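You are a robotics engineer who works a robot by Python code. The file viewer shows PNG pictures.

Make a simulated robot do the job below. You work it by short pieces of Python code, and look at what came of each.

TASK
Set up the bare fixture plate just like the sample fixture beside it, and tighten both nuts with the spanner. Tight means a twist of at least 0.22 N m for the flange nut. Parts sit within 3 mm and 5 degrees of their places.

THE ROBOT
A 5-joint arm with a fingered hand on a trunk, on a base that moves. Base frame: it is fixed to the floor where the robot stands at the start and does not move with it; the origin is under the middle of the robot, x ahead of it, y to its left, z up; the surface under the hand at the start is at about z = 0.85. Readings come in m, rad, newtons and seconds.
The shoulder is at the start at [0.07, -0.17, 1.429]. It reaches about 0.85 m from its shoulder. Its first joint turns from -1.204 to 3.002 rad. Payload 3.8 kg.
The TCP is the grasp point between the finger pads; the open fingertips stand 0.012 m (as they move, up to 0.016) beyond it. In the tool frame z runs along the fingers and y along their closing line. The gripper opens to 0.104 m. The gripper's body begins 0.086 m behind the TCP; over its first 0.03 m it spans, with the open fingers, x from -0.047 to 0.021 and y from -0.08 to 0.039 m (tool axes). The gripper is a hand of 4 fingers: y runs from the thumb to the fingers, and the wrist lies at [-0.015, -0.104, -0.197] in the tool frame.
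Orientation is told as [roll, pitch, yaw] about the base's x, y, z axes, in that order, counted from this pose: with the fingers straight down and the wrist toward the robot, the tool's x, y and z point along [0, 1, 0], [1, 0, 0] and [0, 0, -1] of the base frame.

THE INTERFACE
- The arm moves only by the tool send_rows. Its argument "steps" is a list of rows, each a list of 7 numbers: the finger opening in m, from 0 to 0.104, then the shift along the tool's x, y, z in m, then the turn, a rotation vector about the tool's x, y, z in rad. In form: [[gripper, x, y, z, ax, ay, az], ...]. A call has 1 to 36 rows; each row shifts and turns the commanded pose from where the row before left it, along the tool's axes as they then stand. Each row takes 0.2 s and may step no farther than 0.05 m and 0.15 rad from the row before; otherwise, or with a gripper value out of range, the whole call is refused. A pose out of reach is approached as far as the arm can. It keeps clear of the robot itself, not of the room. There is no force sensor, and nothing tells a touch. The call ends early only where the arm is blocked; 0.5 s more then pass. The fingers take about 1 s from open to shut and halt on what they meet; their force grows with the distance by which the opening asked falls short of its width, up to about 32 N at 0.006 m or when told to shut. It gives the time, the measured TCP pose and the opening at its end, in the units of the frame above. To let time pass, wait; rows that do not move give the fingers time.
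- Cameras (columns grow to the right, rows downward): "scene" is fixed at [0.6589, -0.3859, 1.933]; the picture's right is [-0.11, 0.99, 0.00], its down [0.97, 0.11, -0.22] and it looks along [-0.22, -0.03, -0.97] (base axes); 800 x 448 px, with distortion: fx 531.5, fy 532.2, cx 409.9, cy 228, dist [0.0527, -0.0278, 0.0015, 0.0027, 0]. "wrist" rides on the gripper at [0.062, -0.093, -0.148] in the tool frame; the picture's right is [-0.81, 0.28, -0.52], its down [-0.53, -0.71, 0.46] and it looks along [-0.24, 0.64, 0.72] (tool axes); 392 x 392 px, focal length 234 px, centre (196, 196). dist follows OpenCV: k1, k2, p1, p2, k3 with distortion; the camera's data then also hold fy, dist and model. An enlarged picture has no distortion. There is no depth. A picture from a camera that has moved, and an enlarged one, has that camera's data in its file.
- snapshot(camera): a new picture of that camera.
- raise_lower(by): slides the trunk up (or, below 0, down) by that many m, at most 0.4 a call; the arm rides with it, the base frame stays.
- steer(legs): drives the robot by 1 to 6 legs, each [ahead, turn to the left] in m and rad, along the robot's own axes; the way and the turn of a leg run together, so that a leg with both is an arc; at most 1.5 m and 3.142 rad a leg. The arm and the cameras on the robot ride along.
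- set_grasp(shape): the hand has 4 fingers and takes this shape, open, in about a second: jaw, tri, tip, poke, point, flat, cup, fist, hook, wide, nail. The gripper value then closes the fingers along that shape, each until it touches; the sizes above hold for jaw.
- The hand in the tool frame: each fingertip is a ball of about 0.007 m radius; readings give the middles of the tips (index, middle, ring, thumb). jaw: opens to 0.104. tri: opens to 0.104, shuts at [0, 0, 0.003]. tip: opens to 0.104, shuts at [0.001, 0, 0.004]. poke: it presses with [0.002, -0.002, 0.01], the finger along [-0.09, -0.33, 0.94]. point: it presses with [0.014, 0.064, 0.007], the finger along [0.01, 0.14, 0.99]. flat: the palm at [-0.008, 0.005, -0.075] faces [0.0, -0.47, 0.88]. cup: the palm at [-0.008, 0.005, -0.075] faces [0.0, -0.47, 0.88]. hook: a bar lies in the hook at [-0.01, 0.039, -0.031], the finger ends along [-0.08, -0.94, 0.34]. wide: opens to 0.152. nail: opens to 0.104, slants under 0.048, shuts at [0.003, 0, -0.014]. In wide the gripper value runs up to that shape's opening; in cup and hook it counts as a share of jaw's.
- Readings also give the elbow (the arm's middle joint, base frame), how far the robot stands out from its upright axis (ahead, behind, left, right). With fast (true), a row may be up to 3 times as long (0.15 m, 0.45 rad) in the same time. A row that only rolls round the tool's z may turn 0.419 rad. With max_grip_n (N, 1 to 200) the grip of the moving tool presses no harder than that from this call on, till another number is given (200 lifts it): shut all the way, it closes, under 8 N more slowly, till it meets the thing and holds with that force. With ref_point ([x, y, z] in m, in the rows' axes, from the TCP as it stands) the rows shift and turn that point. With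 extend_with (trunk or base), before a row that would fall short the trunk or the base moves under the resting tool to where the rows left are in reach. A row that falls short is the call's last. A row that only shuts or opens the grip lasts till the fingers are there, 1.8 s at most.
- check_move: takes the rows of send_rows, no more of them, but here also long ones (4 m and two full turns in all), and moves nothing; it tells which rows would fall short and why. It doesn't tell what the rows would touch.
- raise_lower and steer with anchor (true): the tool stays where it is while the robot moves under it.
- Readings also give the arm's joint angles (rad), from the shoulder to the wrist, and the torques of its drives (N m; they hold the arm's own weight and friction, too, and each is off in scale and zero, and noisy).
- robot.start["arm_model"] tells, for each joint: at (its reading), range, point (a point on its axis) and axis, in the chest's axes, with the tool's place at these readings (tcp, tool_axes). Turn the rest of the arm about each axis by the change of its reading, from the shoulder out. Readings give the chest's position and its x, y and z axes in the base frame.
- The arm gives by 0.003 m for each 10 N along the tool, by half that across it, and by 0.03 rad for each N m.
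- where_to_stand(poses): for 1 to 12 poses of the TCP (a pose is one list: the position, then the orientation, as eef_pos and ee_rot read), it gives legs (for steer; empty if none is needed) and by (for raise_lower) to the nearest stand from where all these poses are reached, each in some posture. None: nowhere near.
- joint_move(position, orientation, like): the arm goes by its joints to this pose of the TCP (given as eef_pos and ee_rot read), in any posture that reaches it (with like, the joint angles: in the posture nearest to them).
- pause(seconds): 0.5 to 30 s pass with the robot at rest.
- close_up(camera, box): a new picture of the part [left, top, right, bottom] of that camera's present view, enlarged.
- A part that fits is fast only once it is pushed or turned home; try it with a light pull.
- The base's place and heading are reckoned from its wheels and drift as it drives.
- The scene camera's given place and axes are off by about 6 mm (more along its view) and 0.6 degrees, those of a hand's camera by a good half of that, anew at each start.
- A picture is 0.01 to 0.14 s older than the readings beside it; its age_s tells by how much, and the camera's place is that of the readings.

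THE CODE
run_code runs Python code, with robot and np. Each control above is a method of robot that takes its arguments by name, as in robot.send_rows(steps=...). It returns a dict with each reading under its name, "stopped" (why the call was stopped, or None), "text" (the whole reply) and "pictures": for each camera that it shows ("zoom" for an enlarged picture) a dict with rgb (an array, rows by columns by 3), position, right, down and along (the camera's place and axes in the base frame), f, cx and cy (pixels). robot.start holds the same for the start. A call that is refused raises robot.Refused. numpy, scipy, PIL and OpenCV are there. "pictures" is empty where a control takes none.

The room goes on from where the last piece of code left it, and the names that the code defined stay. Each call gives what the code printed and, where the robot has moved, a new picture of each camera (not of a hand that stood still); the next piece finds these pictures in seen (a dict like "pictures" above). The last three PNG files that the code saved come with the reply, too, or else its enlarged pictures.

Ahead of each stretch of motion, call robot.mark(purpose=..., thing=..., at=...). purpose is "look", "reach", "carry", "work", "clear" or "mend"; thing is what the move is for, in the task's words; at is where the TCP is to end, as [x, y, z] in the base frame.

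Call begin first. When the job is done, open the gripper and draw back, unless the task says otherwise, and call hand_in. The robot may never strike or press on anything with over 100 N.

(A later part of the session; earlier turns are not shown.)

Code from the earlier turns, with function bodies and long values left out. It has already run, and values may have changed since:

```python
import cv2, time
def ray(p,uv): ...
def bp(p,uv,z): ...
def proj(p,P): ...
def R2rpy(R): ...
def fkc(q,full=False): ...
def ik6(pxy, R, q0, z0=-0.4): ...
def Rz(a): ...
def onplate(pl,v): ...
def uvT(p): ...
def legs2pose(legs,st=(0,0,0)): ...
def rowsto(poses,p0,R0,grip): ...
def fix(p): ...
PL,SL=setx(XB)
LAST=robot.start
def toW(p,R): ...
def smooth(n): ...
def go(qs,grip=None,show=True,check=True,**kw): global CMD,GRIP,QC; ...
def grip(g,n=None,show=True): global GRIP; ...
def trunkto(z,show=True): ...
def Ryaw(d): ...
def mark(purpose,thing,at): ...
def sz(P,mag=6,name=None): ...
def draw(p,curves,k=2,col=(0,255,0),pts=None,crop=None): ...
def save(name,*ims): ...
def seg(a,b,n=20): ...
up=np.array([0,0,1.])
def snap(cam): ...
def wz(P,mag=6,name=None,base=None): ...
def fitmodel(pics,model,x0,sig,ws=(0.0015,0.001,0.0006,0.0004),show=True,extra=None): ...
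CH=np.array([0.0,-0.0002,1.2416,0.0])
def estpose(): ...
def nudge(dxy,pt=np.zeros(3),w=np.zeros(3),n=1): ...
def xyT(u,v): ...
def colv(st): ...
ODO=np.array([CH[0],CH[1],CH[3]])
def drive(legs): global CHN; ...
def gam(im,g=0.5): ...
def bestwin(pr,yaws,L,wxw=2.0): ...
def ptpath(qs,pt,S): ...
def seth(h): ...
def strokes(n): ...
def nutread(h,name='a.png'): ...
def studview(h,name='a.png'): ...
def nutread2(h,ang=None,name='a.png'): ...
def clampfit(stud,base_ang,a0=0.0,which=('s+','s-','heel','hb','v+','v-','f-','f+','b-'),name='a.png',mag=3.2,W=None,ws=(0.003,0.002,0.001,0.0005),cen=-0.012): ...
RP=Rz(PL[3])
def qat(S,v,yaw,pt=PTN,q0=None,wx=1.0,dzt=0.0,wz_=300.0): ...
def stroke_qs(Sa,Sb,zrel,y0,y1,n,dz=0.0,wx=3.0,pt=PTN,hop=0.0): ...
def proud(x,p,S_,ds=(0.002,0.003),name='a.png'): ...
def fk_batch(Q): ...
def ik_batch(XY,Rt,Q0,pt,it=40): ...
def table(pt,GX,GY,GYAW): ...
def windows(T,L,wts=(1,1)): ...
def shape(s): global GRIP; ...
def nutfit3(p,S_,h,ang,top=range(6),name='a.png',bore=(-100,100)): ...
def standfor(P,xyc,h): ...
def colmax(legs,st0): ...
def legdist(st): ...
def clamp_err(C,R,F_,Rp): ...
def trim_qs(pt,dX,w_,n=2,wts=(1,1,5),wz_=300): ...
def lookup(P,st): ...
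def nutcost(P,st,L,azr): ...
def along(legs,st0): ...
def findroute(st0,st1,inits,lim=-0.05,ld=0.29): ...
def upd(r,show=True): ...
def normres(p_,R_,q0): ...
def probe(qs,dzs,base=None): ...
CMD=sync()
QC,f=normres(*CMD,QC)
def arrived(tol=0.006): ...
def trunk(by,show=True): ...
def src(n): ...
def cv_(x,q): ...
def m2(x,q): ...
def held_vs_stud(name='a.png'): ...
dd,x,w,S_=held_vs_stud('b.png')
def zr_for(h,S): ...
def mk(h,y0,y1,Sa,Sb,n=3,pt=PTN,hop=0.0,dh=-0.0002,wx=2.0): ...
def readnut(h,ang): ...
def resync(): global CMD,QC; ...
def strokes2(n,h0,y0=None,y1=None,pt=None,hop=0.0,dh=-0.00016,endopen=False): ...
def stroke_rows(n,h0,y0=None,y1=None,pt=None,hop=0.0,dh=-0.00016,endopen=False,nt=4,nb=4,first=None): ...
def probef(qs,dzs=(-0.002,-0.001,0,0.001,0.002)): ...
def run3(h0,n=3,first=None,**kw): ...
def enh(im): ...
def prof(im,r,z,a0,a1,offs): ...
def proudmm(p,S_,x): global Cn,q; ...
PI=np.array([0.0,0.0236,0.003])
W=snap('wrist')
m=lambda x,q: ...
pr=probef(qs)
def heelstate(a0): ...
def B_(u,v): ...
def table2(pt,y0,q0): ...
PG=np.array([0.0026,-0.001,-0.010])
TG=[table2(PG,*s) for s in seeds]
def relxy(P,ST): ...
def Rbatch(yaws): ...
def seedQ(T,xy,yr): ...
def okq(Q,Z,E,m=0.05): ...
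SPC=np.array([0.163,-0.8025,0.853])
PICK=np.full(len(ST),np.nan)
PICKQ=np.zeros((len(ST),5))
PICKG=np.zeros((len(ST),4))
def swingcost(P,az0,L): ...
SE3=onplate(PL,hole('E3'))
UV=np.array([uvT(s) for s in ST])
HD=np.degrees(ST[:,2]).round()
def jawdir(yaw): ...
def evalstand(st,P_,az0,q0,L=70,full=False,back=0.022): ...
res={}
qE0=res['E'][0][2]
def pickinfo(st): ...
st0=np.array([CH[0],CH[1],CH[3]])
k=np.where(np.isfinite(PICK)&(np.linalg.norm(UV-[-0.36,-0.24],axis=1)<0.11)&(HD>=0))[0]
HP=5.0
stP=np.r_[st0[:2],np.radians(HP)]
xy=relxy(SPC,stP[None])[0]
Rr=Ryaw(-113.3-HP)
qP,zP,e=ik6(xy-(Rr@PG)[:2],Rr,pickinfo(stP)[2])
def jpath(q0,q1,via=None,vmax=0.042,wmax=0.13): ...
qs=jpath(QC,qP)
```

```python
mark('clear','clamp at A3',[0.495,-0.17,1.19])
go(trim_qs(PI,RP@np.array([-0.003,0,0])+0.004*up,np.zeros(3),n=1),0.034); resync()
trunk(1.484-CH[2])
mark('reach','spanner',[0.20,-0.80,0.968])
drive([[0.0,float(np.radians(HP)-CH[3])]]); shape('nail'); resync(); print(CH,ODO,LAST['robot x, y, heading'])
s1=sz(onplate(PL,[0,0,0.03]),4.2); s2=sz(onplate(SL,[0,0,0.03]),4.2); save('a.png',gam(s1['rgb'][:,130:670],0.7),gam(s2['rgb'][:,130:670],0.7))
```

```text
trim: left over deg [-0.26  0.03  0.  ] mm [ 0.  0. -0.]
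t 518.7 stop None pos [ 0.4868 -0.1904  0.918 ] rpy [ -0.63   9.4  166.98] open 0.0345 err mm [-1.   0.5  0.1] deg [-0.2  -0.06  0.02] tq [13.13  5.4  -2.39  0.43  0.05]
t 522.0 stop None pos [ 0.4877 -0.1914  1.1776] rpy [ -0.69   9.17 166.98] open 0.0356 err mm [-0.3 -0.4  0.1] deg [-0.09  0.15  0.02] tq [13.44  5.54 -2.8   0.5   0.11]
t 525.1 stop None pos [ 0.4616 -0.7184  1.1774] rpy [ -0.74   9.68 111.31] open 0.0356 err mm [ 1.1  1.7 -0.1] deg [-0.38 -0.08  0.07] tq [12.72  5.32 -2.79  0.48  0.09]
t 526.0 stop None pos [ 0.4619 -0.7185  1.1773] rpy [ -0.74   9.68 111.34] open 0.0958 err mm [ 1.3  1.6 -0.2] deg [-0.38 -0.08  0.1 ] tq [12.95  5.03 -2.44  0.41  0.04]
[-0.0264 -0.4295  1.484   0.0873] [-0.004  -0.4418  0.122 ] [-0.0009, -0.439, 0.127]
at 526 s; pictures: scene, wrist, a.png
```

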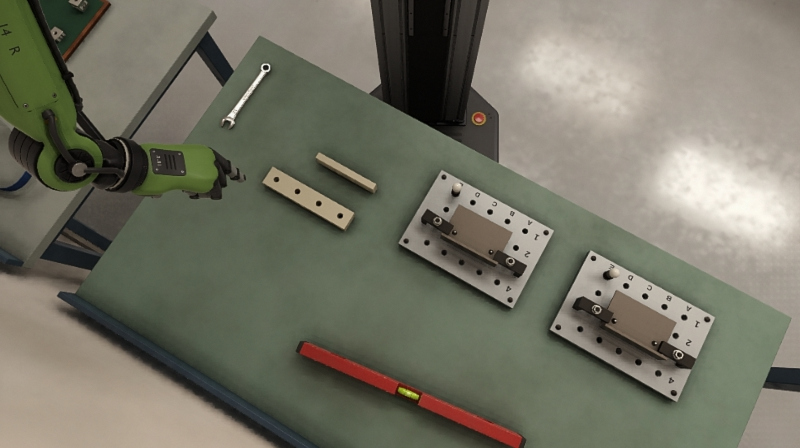

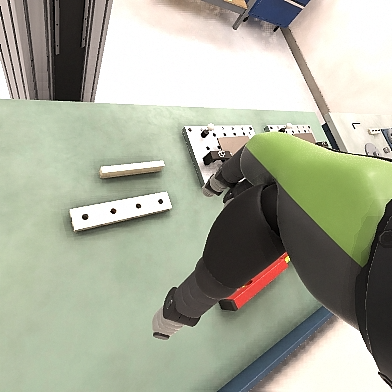

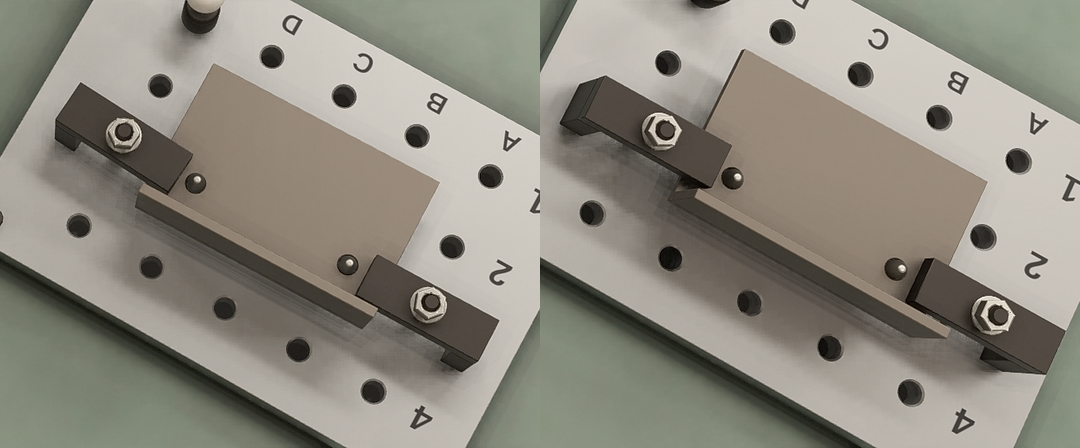

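```python
qs=jpath(QC,qP,vmax=0.055,wmax=0.165); print(len(qs)); pr=probef(qs); print(pr); assert all('ok' in s for s in pr[1:4]) and len(qs)<=36
go(qs,grip=list(np.linspace(0.09,0.027,len(qs))),fast=True,max_grip_n=20); resync(); print(QC,LAST['joint angles'],LAST['fingertips'])
W=snap('wrist'); w=wz(SPC,1.6,base=W); save('a.png',draw(w,[np.array([[0.0938,-0.7729,0.859],[0.2318,-0.8341,0.857]]),SPC[None]],k=3))
```

```text
32
['-2:8, 9, 10, 11, 12, 13, 14, 15, 16, 17', '-1:10, 11, 12, 13, 15', '0:ok', '1:ok', '2:ok']
Traceback (most recent call last):
  File "code274", line 1, in <module>
    qs=jpath(QC,qP,vmax=0.055,wmax=0.165); print(len(qs)); pr=probef(qs); print(pr); assert all('ok' in s for s in pr[1:4]) and len(qs)<=36
                                                                                            ^^^^^^^^^^^^^^^^^^^^^^^^^^^^^^^^^^^^^^^^^^^^^^^
AssertionError
at 526 s; pictures: scene, wrist
```

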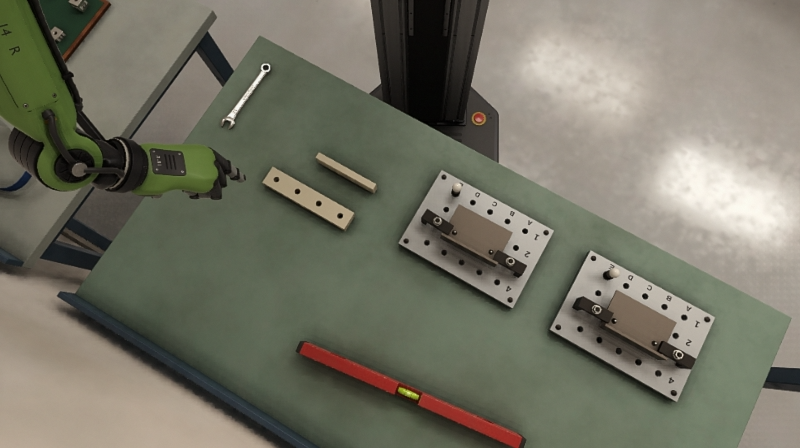

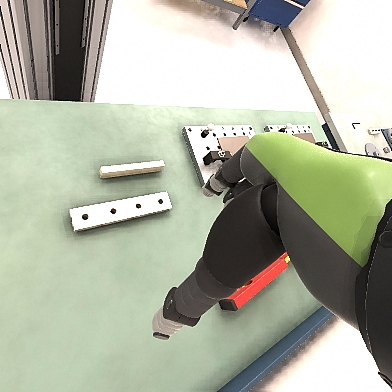

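```python
print(LAST['text']); print(QC,normres(*CMD,QC)[1]*1e3); print(probef(qs,(-0.001,0,0.001,0.002,0.003,0.004,0.005)))
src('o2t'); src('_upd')
```

```text
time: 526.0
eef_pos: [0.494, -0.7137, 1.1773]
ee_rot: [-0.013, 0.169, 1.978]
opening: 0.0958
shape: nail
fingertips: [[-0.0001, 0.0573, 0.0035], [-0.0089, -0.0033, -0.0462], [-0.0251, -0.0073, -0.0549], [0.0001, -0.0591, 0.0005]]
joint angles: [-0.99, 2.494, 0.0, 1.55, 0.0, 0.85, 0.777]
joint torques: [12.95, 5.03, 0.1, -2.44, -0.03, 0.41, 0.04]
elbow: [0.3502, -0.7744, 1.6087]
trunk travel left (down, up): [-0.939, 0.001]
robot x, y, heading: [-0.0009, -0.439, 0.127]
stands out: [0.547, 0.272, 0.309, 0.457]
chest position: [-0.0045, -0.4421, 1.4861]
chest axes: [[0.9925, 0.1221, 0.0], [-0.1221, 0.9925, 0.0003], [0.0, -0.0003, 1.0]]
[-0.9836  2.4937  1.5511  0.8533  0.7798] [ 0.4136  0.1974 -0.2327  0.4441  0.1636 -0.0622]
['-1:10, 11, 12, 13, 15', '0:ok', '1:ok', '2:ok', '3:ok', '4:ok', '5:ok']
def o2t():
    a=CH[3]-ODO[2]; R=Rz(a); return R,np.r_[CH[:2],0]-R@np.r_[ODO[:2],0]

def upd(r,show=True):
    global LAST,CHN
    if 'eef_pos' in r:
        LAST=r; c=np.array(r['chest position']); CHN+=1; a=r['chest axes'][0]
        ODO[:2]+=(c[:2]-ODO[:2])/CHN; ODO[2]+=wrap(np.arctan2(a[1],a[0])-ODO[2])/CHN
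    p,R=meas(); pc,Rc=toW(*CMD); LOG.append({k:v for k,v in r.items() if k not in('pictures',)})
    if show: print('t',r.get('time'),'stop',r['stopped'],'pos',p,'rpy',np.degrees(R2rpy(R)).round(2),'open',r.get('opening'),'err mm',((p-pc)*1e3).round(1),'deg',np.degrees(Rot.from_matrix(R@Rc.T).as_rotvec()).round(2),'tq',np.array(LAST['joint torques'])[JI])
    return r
at 526 s; pictures: scene, wrist
```

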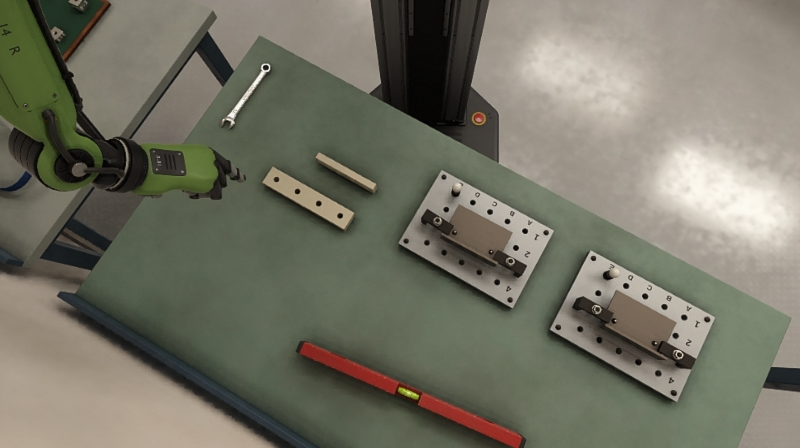

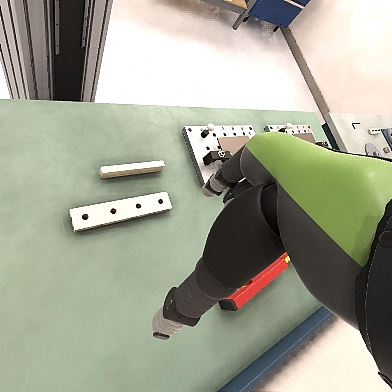

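```python
CH[2]=1.486; resync()
qs=jpath(QC,qP,vmax=0.055,wmax=0.165); pr=probef(qs); print(len(qs),pr); assert all('ok' in s for s in pr[1:4]) and len(qs)<=36
go(qs,grip=list(np.linspace(0.09,0.027,len(qs))),fast=True,max_grip_n=20); resync(); print(QC,LAST['joint angles'],LAST['fingertips'])
W=snap('wrist'); w=wz(SPC,1.6,base=W); save('a.png',draw(w,[np.array([[0.0938,-0.7729,0.859],[0.2318,-0.8341,0.857]]),SPC[None]],k=3))
```

```text
32 ['-2:ok', '-1:ok', '0:ok', '1:ok', '2:ok']
t 532.9 stop None pos [ 0.1617 -0.8018  0.9689] rpy [   0.17    0.11 -113.26] open 0.0271 err mm [ 1.4  0.6 -1. ] deg [ 0.04 -0.2   0.04] tq [-1.14  6.33  3.8  -0.46  0.01]
[-0.6461  0.5794  2.112  -1.8561  2.3281] [-0.646, 0.581, 0.0, 2.112, 0.0, -1.855, 2.328] [[0.0022, 0.0199, -0.0129], [-0.009, -0.0036, -0.0472], [-0.0251, -0.0073, -0.0549], [0.0033, -0.0223, -0.0151]]
at 533 s; pictures: scene, wrist, a.png
```

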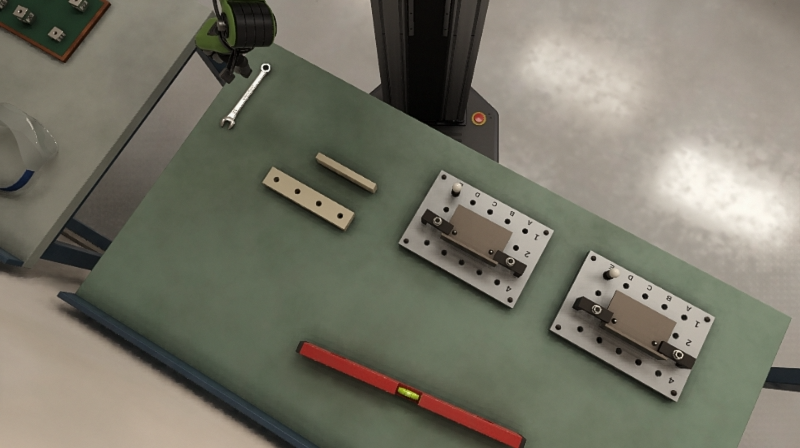

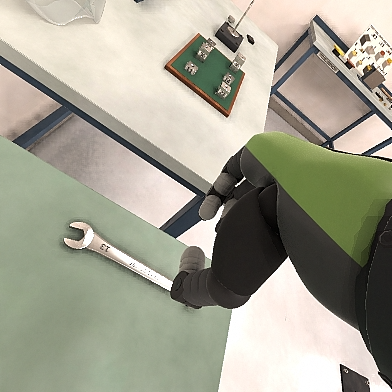

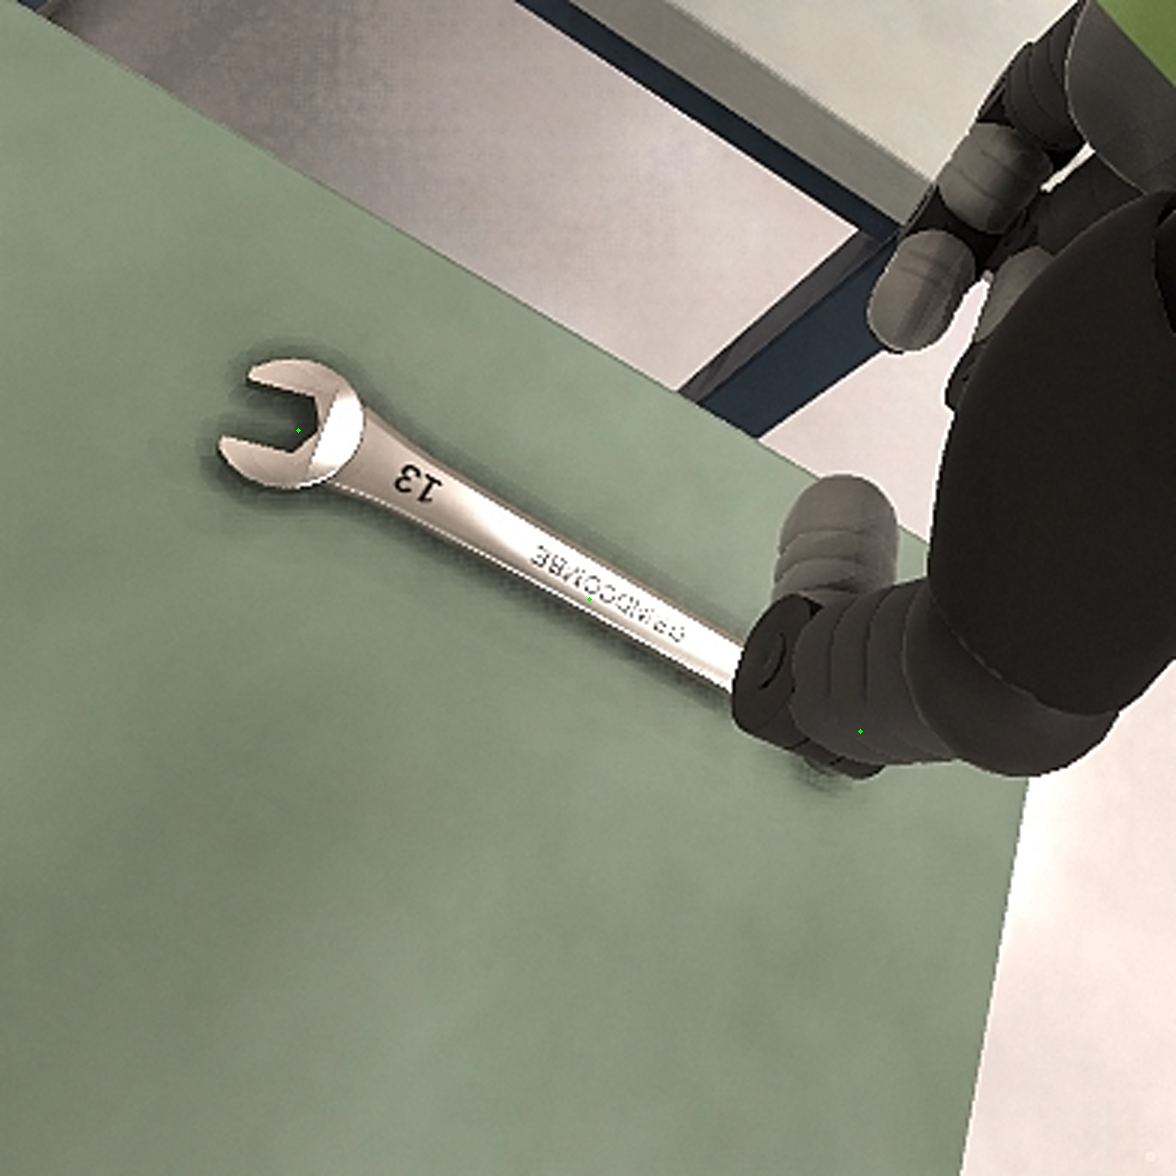

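```python
HJ=np.array([0.234,-0.834,0.856])
V1=[wz(HJ,7,base=W),wz(SPC,5,base=W),W]
trunkto(0.868); resync()
W=snap('wrist'); V2=[wz(HJ,4.5,base=W),wz(SPC+[0.015,-0.006,0],4,base=W),W]
save('a.png',*[cv2.resize(gam(v_['rgb'],0.7),None,fx=2,fy=2,interpolation=cv2.INTER_CUBIC) for v_ in (V1[0],V2[0])])
save('b.png',*[cv2.resize(gam(v_['rgb'],0.7),None,fx=2,fy=2,interpolation=cv2.INTER_CUBIC) for v_ in (V1[1],V2[1])])
```

```text
t 534.6 stop None pos [ 0.1609 -0.8034  0.8687] rpy [   0.17    0.   -113.27] open 0.026 err mm [ 0.7 -0.6  0.7] deg [-0.07 -0.15  0.03] tq [-0.99  5.56  3.86 -0.34  0.02]
at 535 s; pictures: scene, wrist, a.png, b.png
```

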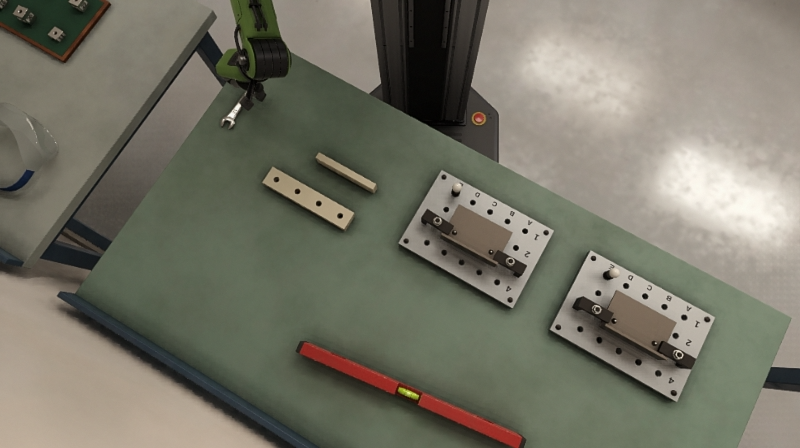

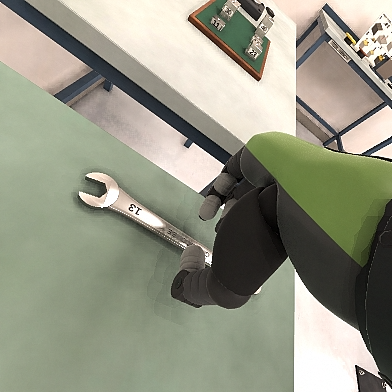

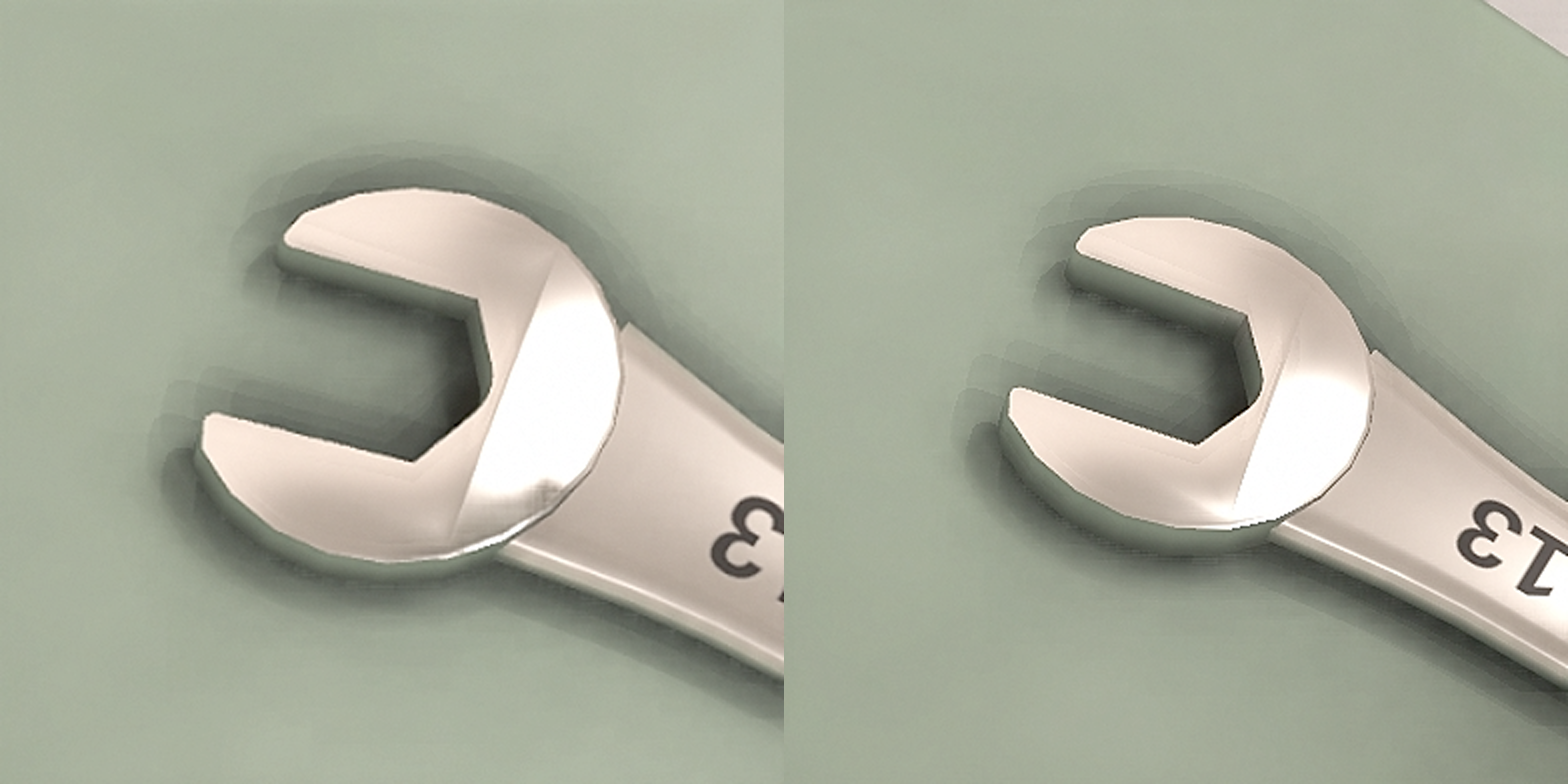

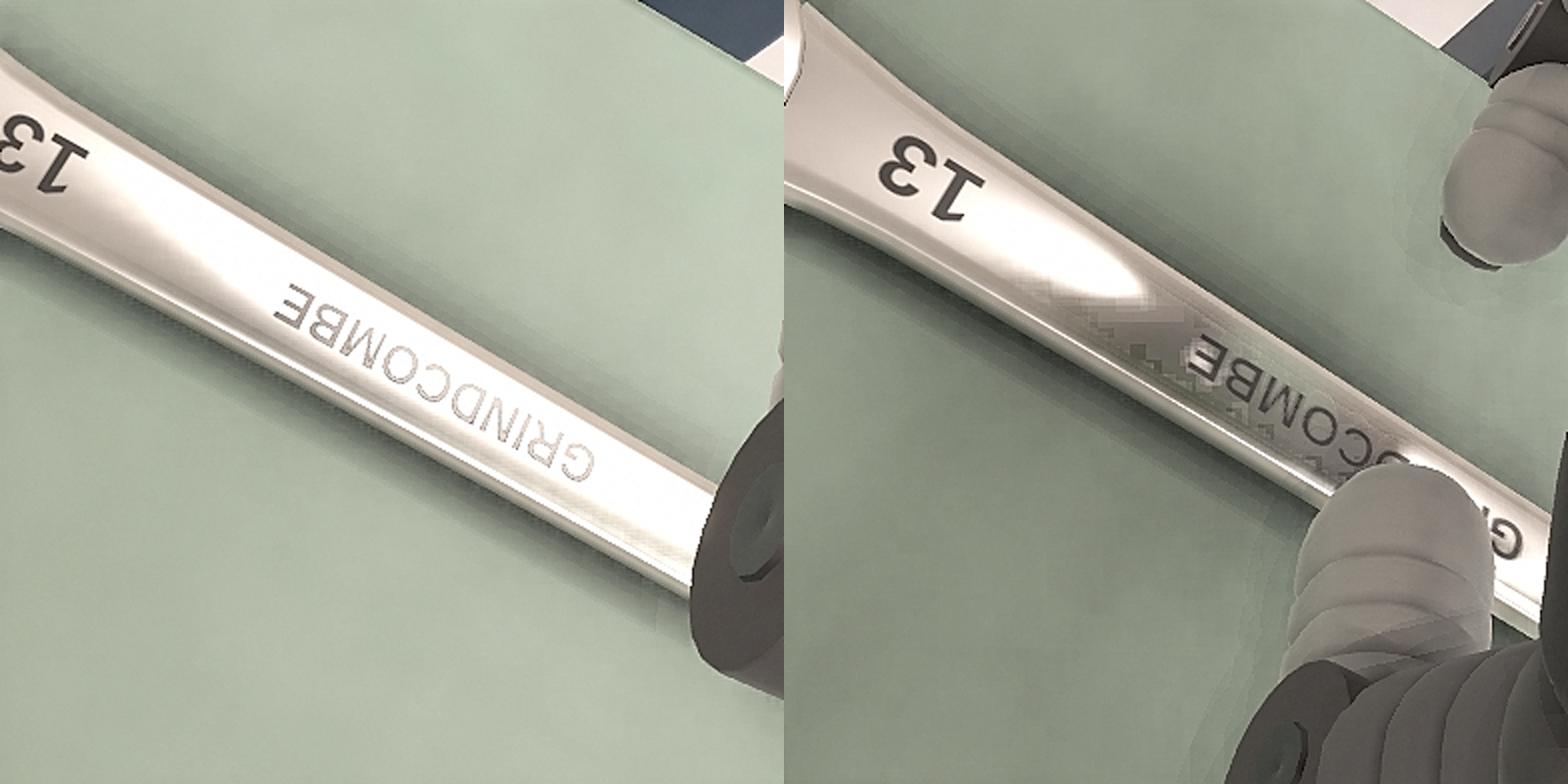

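```python
def px(uv,off=0): return [(uv[0]-off+0.5)/2-0.5,(uv[1]+0.5)/2-0.5]
q1_,q2_=fix(V1[0]),fix(V2[0])
A1=dict(ft=(287,246),fr=(478,299),t1=(492,368),t2=(487,400),nr=(413,462),nt=(213,412),hf=(628,323))
A2=dict(ft=(1080,256),fr=(1247,316),t1=(1261,374),t2=(1257,403),nr=(1198,445),nt=(1017,387),hf=(1375,349))
def tri(qa,ua,qb,ub):
    va,vb=ray(qa,[ua])[0],ray(qb,[ub])[0]; t=np.linalg.lstsq(np.c_[va,-vb],qb['position']-qa['position'],rcond=None)[0]; a,b=qa['position']+t[0]*va,qb['position']+t[1]*vb; return (a+b)/2,np.linalg.norm(a-b)
for k in A1: print(k,tri(q1_,px(A1[k]),q2_,px(A2[k],784)),bp(q2_,[px(A2[k],784)],0.8555))
qa,qb=fix(V1[1]),fix(V2[1])
for a,b in (((88,150),(984,178)),((66,197),(962,223)),((288,283),(1200,335)),((274,316),(1185,369))): print('text',tri(qa,px(a),qb,px(b,784)))
```

```text
ft (array([ 0.243 , -0.8438,  0.8575]), np.float64(3.0081426090275817e-05)) [ 0.2429 -0.8451  0.8555]
fr (array([ 0.2296, -0.8415,  0.8577]), np.float64(0.0002559846861029538)) [ 0.2294 -0.843   0.8555]
t1 (array([ 0.2279, -0.8362,  0.8578]), np.float64(0.0003399730651956038)) [ 0.2277 -0.8376  0.8555]
t2 (array([ 0.2277, -0.8341,  0.8567]), np.float64(0.0003092093556921066)) [ 0.2277 -0.8348  0.8555]
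nr (array([ 0.232 , -0.8279,  0.859 ]), np.float64(0.0001941448616385706)) [ 0.2317 -0.8298  0.8555]
nt (array([ 0.2455, -0.8302,  0.8584]), np.float64(0.00016680030581290683)) [ 0.2455 -0.8318  0.8555]
hf (array([ 0.2188, -0.8414,  0.8572]), np.float64(0.0004219455748477086)) [ 0.2187 -0.8425  0.8555]
text (array([ 0.2006, -0.8252,  0.8587]), np.float64(0.0005720623142165982))
text (array([ 0.2025, -0.8198,  0.8589]), np.float64(0.0008542345976872538))
text (array([ 0.1773, -0.8129,  0.8574]), np.float64(0.0005838726736485933))
text (array([ 0.1782, -0.8096,  0.856 ]), np.float64(0.0007638927487835834))
at 535 s; pictures: none, as the robot has not moved
```

```python
SD=dict(g=0.0134,t=0.006,a=0.00465,b=0.0092,c=0.0075,d=0.0014)
def jaw_curves(O,R,sd=None,which=('f','n','sf','sn','fb')):
    s=sd or SD; g=s['g']/2; T=lambda a,b,n=12:O+seg(np.array(a,float),np.array(b,float),n)[1:-1]@R.T
    d={'f':T([-s['a'],-g,0],[s['b'],-g,0],16),'n':T([-s['a'],g,0],[s['b'],g,0],16),'sf':T([-s['a'],-g,0],[-s['c'],-s['d'],0],9),'sn':T([-s['a'],g,0],[-s['c'],s['d'],0],9),'fb':T([-s['a']+0.002,-g,-s['t']],[s['b'],-g,-s['t']],14)}
    return [d[k] for k in which]
O0=np.array([0.2351,-0.8358,0.8575])
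def mj(x,q): return jaw_curves(x[:3],Rz(x[3]),dict(SD,g=x[4],t=x[5]))
PG1=[dict(v_,rgb=gam(v_['rgb'],0.7)) for v_ in (V1[0],V2[0])]
xs=[]
for pg in PG1:
    xs.append(fitmodel([pg],mj,np.r_[O0,np.radians(-8.5),0.0134,0.0055],[.002,.002,.00001,.05,.001,.002],ws=(0.0012,0.0007,0.0004)))
save('a.png',*[draw(pg,mj(x_,fix(pg))) for pg,x_ in zip(PG1,xs)])
```

```text
fit [ 0.2352 -0.8357  0.8575 -0.1627  0.0135  0.0042] sd [0.     0.     0.     0.0061 0.0001 0.0001] n 60 med 0.17
fit [ 0.2355 -0.8361  0.8575 -0.1598  0.0134  0.0066] sd [0.     0.     0.     0.007  0.0001 0.0001] n 60 med 0.13
at 535 s; pictures: a.png
```

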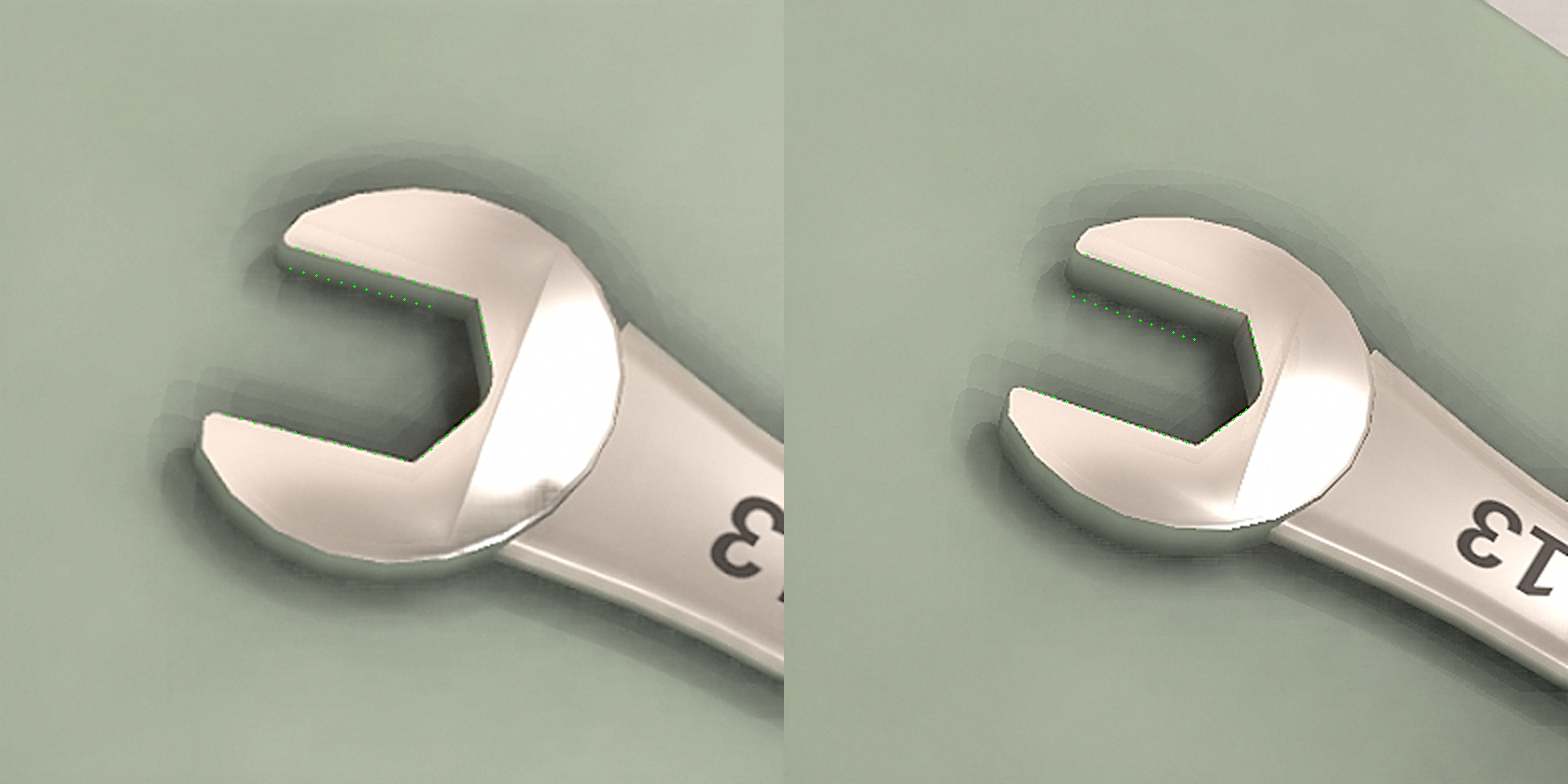

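```python
SD['t']=0.005; SD['g']=0.0134
for zt in (0.8555,0.8575):
    xj=fitmodel([PG1[1]],lambda x,q:jaw_curves(x[:3],Rz(x[3]),which=('f','n','sf','sn')),np.r_[bp(q2_,proj(q2_,xs[1][:3])[None],zt),xs[1][3]],[.002,.002,.00001,.05],ws=(0.0007,0.0004),show=False)
    E_=bp(qb,[px((1200,335),784),px((1185,369),784)],zt).mean(0); one=bp(qb,[px((984,178),784),px((962,223),784)],zt).mean(0); G_=bp(qb,[px((1504,538),784)],zt)
    P,R=estpose(); print(zt,'jaw',(R.T@(xj[:3]-P)*1e3).round(1),np.degrees(xj[3]).round(1),'1',(R.T@(one-P)*1e3).round(1),'E',(R.T@(E_-P)*1e3).round(1),'G',(R.T@(G_-P)*1e3).round(1))
    far=bp(qb,[px(a,784) for a in ((1000,170),(1200,303),(1380,423))],zt-0.0005); near=bp(qb,[px(a,784) for a in ((1000,326),(1200,443),(1310,507))],zt-0.0033)
    print('   far',((far-P)@R*1e3).round(1).tolist(),'near',((near-P)@R*1e3).round(1).tolist())
```

```text
0.8555 jaw [81.8  1.8 13.1] -9.0 1 [45.2  3.6 13. ] E [18.9  1.5 12.9] G [-20.2   1.2  12.8]
   far [[44.3, 8.4, 13.5], [20.1, 7.1, 13.4], [-2.9, 5.8, 13.3]] near [[36.7, -5.0, 16.2], [13.5, -5.1, 16.2], [0.2, -5.2, 16.1]]
0.8575 jaw [81.7  0.6 11.1] -9.1 1 [45.4  2.3 11. ] E [19.4  0.3 10.9] G [-19.2   0.1  10.8]
   far [[44.6, 7.1, 11.5], [20.6, 5.9, 11.4], [-2.1, 4.6, 11.3]] near [[37.0, -6.1, 14.2], [14.1, -6.2, 14.2], [0.9, -6.2, 14.1]]
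at 535 s; pictures: none, as the robot has not moved
```

```python
P,R=toW(*CMD); dz=nudge((R@np.array([0.0062,0.0010,0]))[:2],n=2); print(dz); resync()
trunkto(0.8465); resync()
W=snap('wrist'); P,R=estpose(); w=wz(P+R@np.array([0.003,0,-0.009]),5,base=W); V3=[wz(HJ,4.5,base=W),W]
xj=fitmodel([dict(V3[0],rgb=gam(V3[0]['rgb'],0.7))],lambda x,q:jaw_curves(x[:3],Rz(x[3]),which=('f','n','sf','sn')),np.r_[0.2354,-0.8373,0.8555,np.radians(-9)],[.002,.002,.00001,.05],ws=(0.002,0.0012,0.0007,0.0004)); print((R.T@(xj[:3]-P)*1e3).round(1),LAST['fingertips'])
save('a.png',cv2.resize(gam(w['rgb'],0.7),None,fx=2,fy=2,interpolation=cv2.INTER_CUBIC),draw(dict(V3[0],rgb=gam(V3[0]['rgb'],0.7)),jaw_curves(xj[:3],Rz(xj[3]))))
```

```text
t 535.9 stop None pos [ 0.1654 -0.8061  0.8635] rpy [   0.17    0.   -113.27] open 0.026 err mm [-0.4  0.4  0.7] deg [-0.02 -0.15  0.02] tq [-1.73  6.7   4.19 -0.35  0.1 ]
-0.005400753188796292
t 536.8 stop None pos [ 0.166 -0.806  0.847] rpy [   0.17    0.   -113.27] open 0.026 err mm [0.2 0.7 0.5] deg [-0.02 -0.15  0.02] tq [-1.52  6.28  3.93 -0.34  0.05]
fit [ 0.2355 -0.8365  0.8555 -0.1575] sd [0.     0.     0.     0.0095] n 46 med 0.47
[75.7  0.  -8.7] [[0.0022, 0.0199, -0.0129], [-0.009, -0.0036, -0.0472], [-0.0251, -0.0073, -0.0549], [0.003, -0.0215, -0.015]]
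at 537 s; pictures: scene, wrist, a.png
```

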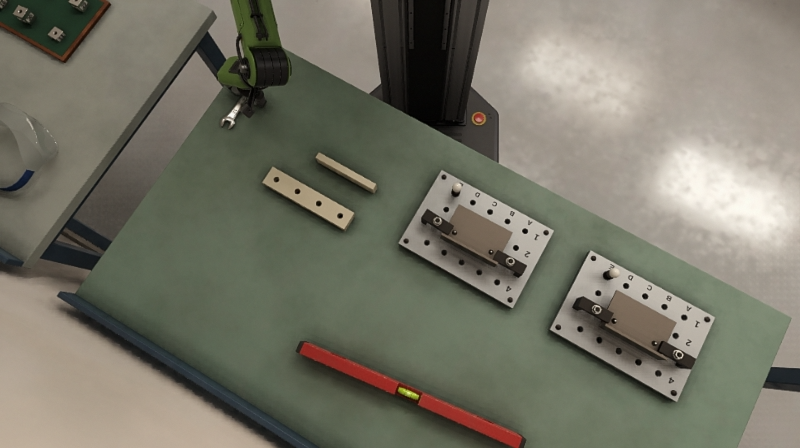

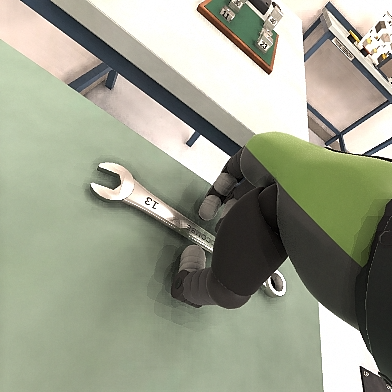

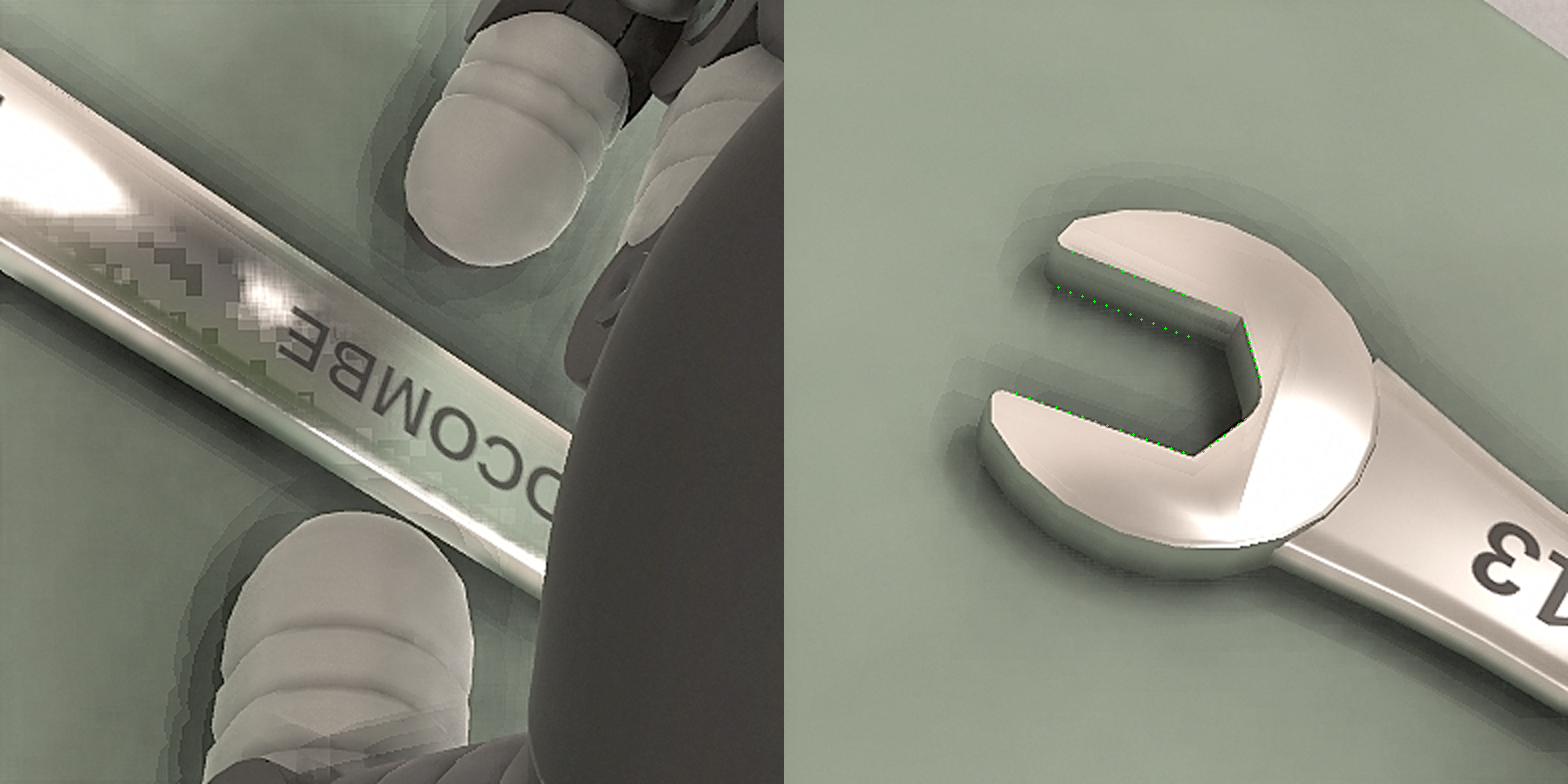

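```python
w0=w; trunk(-0.0038); resync(); print(LAST['fingertips'],LAST['opening'])
W=snap('wrist'); P,R=estpose(); w=wz(P+R@np.array([0.003,0,-0.009]),5,base=W)
save('a.png',*[cv2.resize(gam(a['rgb'],0.7),None,fx=2,fy=2,interpolation=cv2.INTER_CUBIC) for a in (w0,w)])
```

```text
t 537.4 stop None pos [ 0.1645 -0.8071  0.8436] rpy [   0.23   -0.06 -113.21] open 0.0267 err mm [-1.4 -0.3  1. ] deg [-0.08 -0.18  0.07] tq [-1.72  6.33  3.55 -0.17  0.01]
[[0.0018, 0.0204, -0.0143], [-0.009, -0.0036, -0.0472], [-0.0251, -0.0073, -0.0549], [0.003, -0.0215, -0.015]] 0.0267
at 537 s; pictures: scene, wrist, a.png
```

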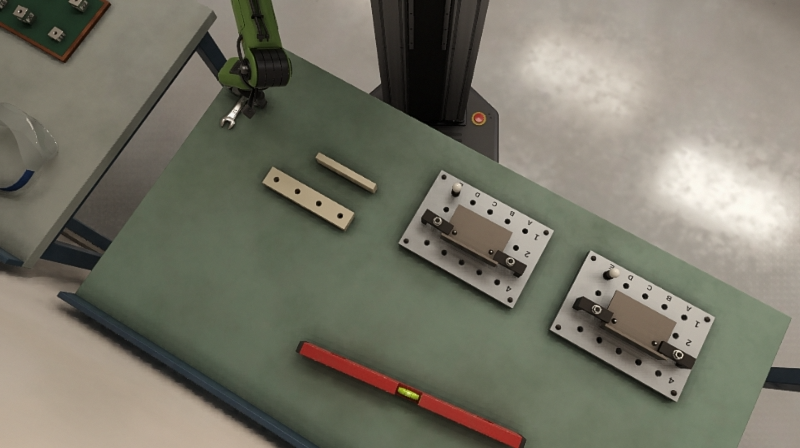

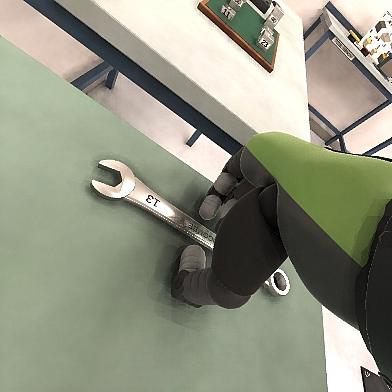

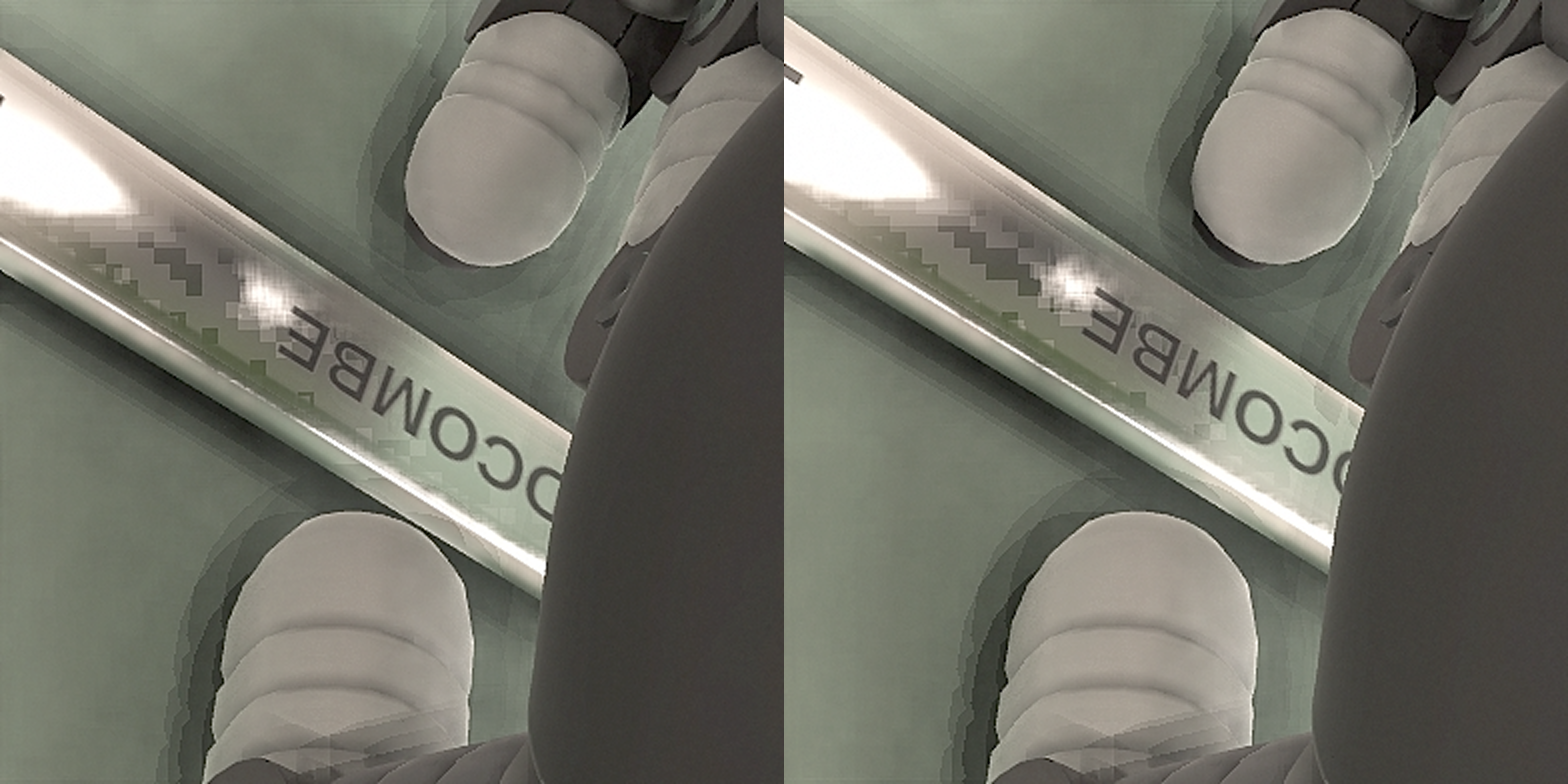

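```python
trunk(-0.0008); resync(); ZPICK=toW(*CMD)[0].copy(); QPICK=QC.copy(); CHPICK=CH.copy()
r=grip(0,8)
W=snap('wrist'); P,R=estpose(); w=wz(P+R@np.array([0.003,0,-0.009]),5,base=W); wj=wz(HJ,4.5,base=W)
save('a.png',*[cv2.resize(gam(a['rgb'],0.7),None,fx=2,fy=2,interpolation=cv2.INTER_CUBIC) for a in (w,wj)])
```

```text
t 538.0 stop None pos [ 0.1651 -0.8071  0.8422] rpy [   0.17    0.   -113.21] open 0.0276 err mm [-1.2 -0.4  0.3] deg [-0.   -0.15  0.07] tq [-1.38  5.14  3.97 -0.33 -0.01]
t 538.9 stop None pos [ 0.1648 -0.8068  0.8425] rpy [   0.17    0.   -113.21] open 0.0124 err mm [-1.4  0.1  0.5] deg [-0.   -0.15  0.07] tq [-1.68  5.26  3.97 -0.01 -0.01]
   tips [[0.0028, 0.0121, -0.0138], [-0.009, -0.0036, -0.0472], [-0.0251, -0.0073, -0.0549], [0.0033, -0.0147, -0.0142]]
at 539 s; pictures: scene, wrist, a.png
```

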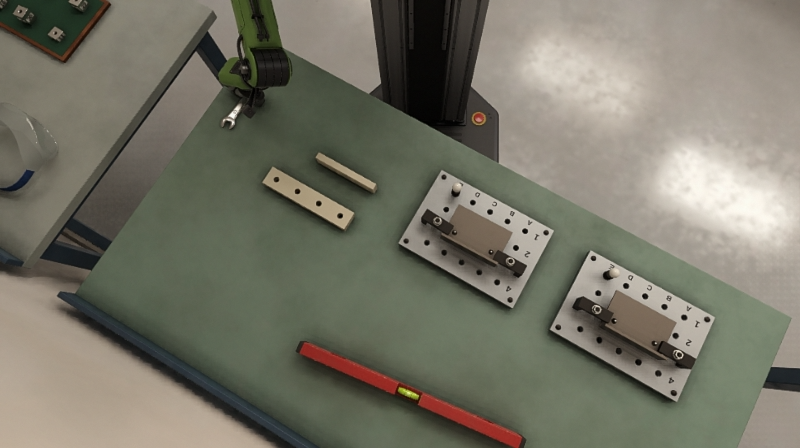

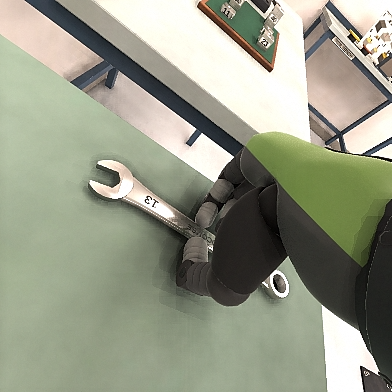

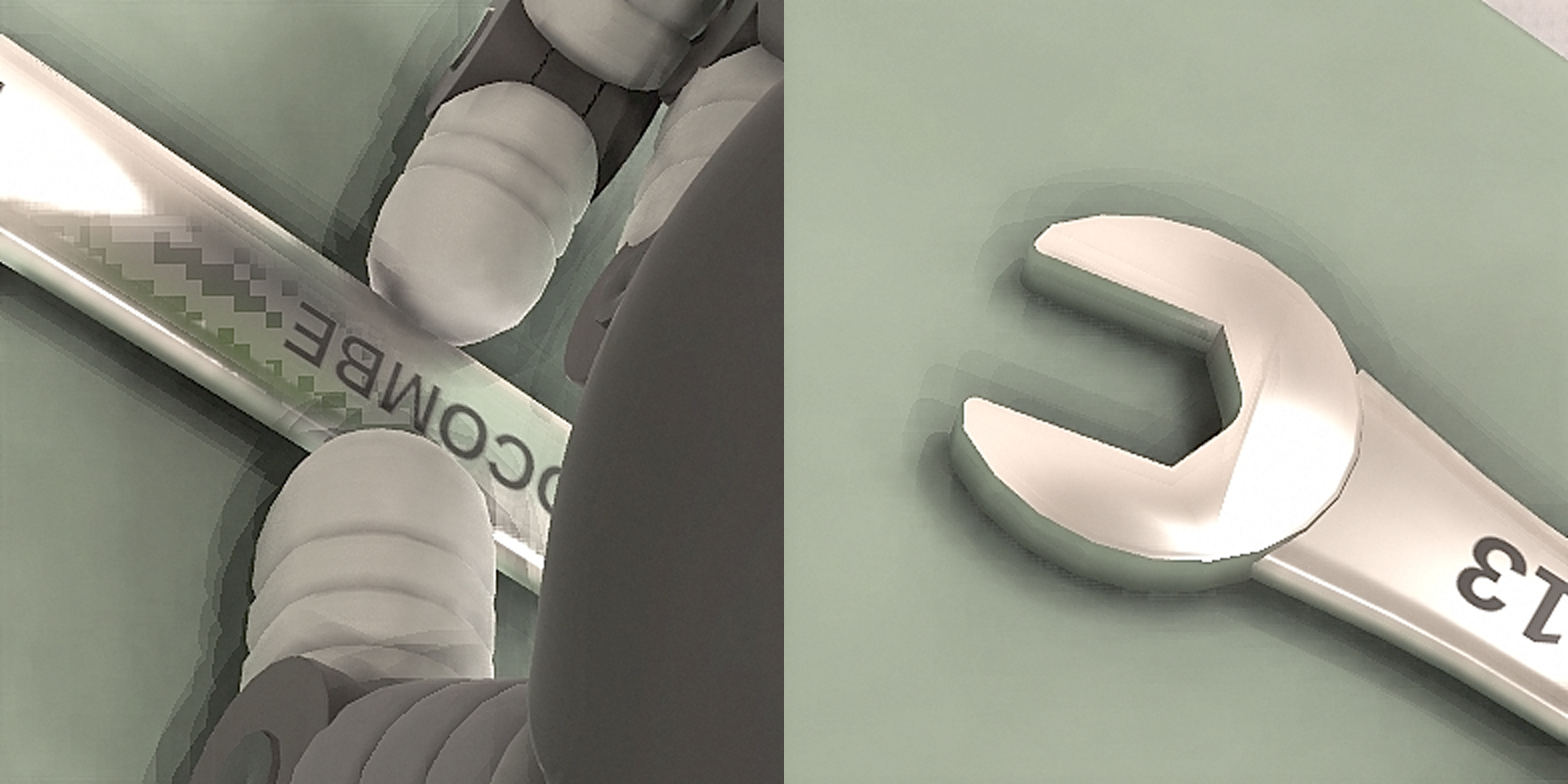

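```python
mark('carry','spanner',[0.45,-0.40,0.96])
r=grip(0,20); r=trunk(0.015); resync(); print(r['opening'],r['fingertips'])
W=snap('wrist'); P,R=estpose(); w=wz(P+R@np.array([0.003,0,-0.009]),5,base=W); wj=wz(P+R@np.array([0.074,0,-0.012]),4.5,base=W); wr=wz(P+R@np.array([-0.075,0,-0.012]),7,base=W)
save('a.png',*[cv2.resize(gam(a['rgb'],0.7),None,fx=2,fy=2,interpolation=cv2.INTER_CUBIC) for a in (w,wj)]); save('b.png',cv2.resize(gam(wr['rgb'],0.7),None,fx=2,fy=2,interpolation=cv2.INTER_CUBIC))
```

```text
t 539.6 stop None pos [ 0.1656 -0.8069  0.842 ] rpy [   0.17    0.   -113.21] open 0.0101 err mm [-0.5  0.1  0. ] deg [-0.   -0.15  0.07] tq [-1.15  4.96  3.82 -0.18 -0.01]
   tips [[0.0029, 0.0108, -0.0144], [-0.0089, -0.0047, -0.0497], [-0.0253, -0.0065, -0.0574], [0.0034, -0.0131, -0.0156]]
t 540.5 stop None pos [ 0.1671 -0.8068  0.8561] rpy [   0.17   -0.06 -113.21] open 0.0071 err mm [ 0.9  0.1 -0.9] deg [-0.06 -0.13  0.07] tq [-1.8   6.71  4.58 -0.57  0.08]
0.0071 [[0.0037, 0.0099, -0.0144], [-0.0078, -0.0045, -0.0529], [-0.0255, -0.0059, -0.0601], [0.0031, -0.0139, -0.0156]]
at 541 s; pictures: scene, wrist, a.png, b.png
```

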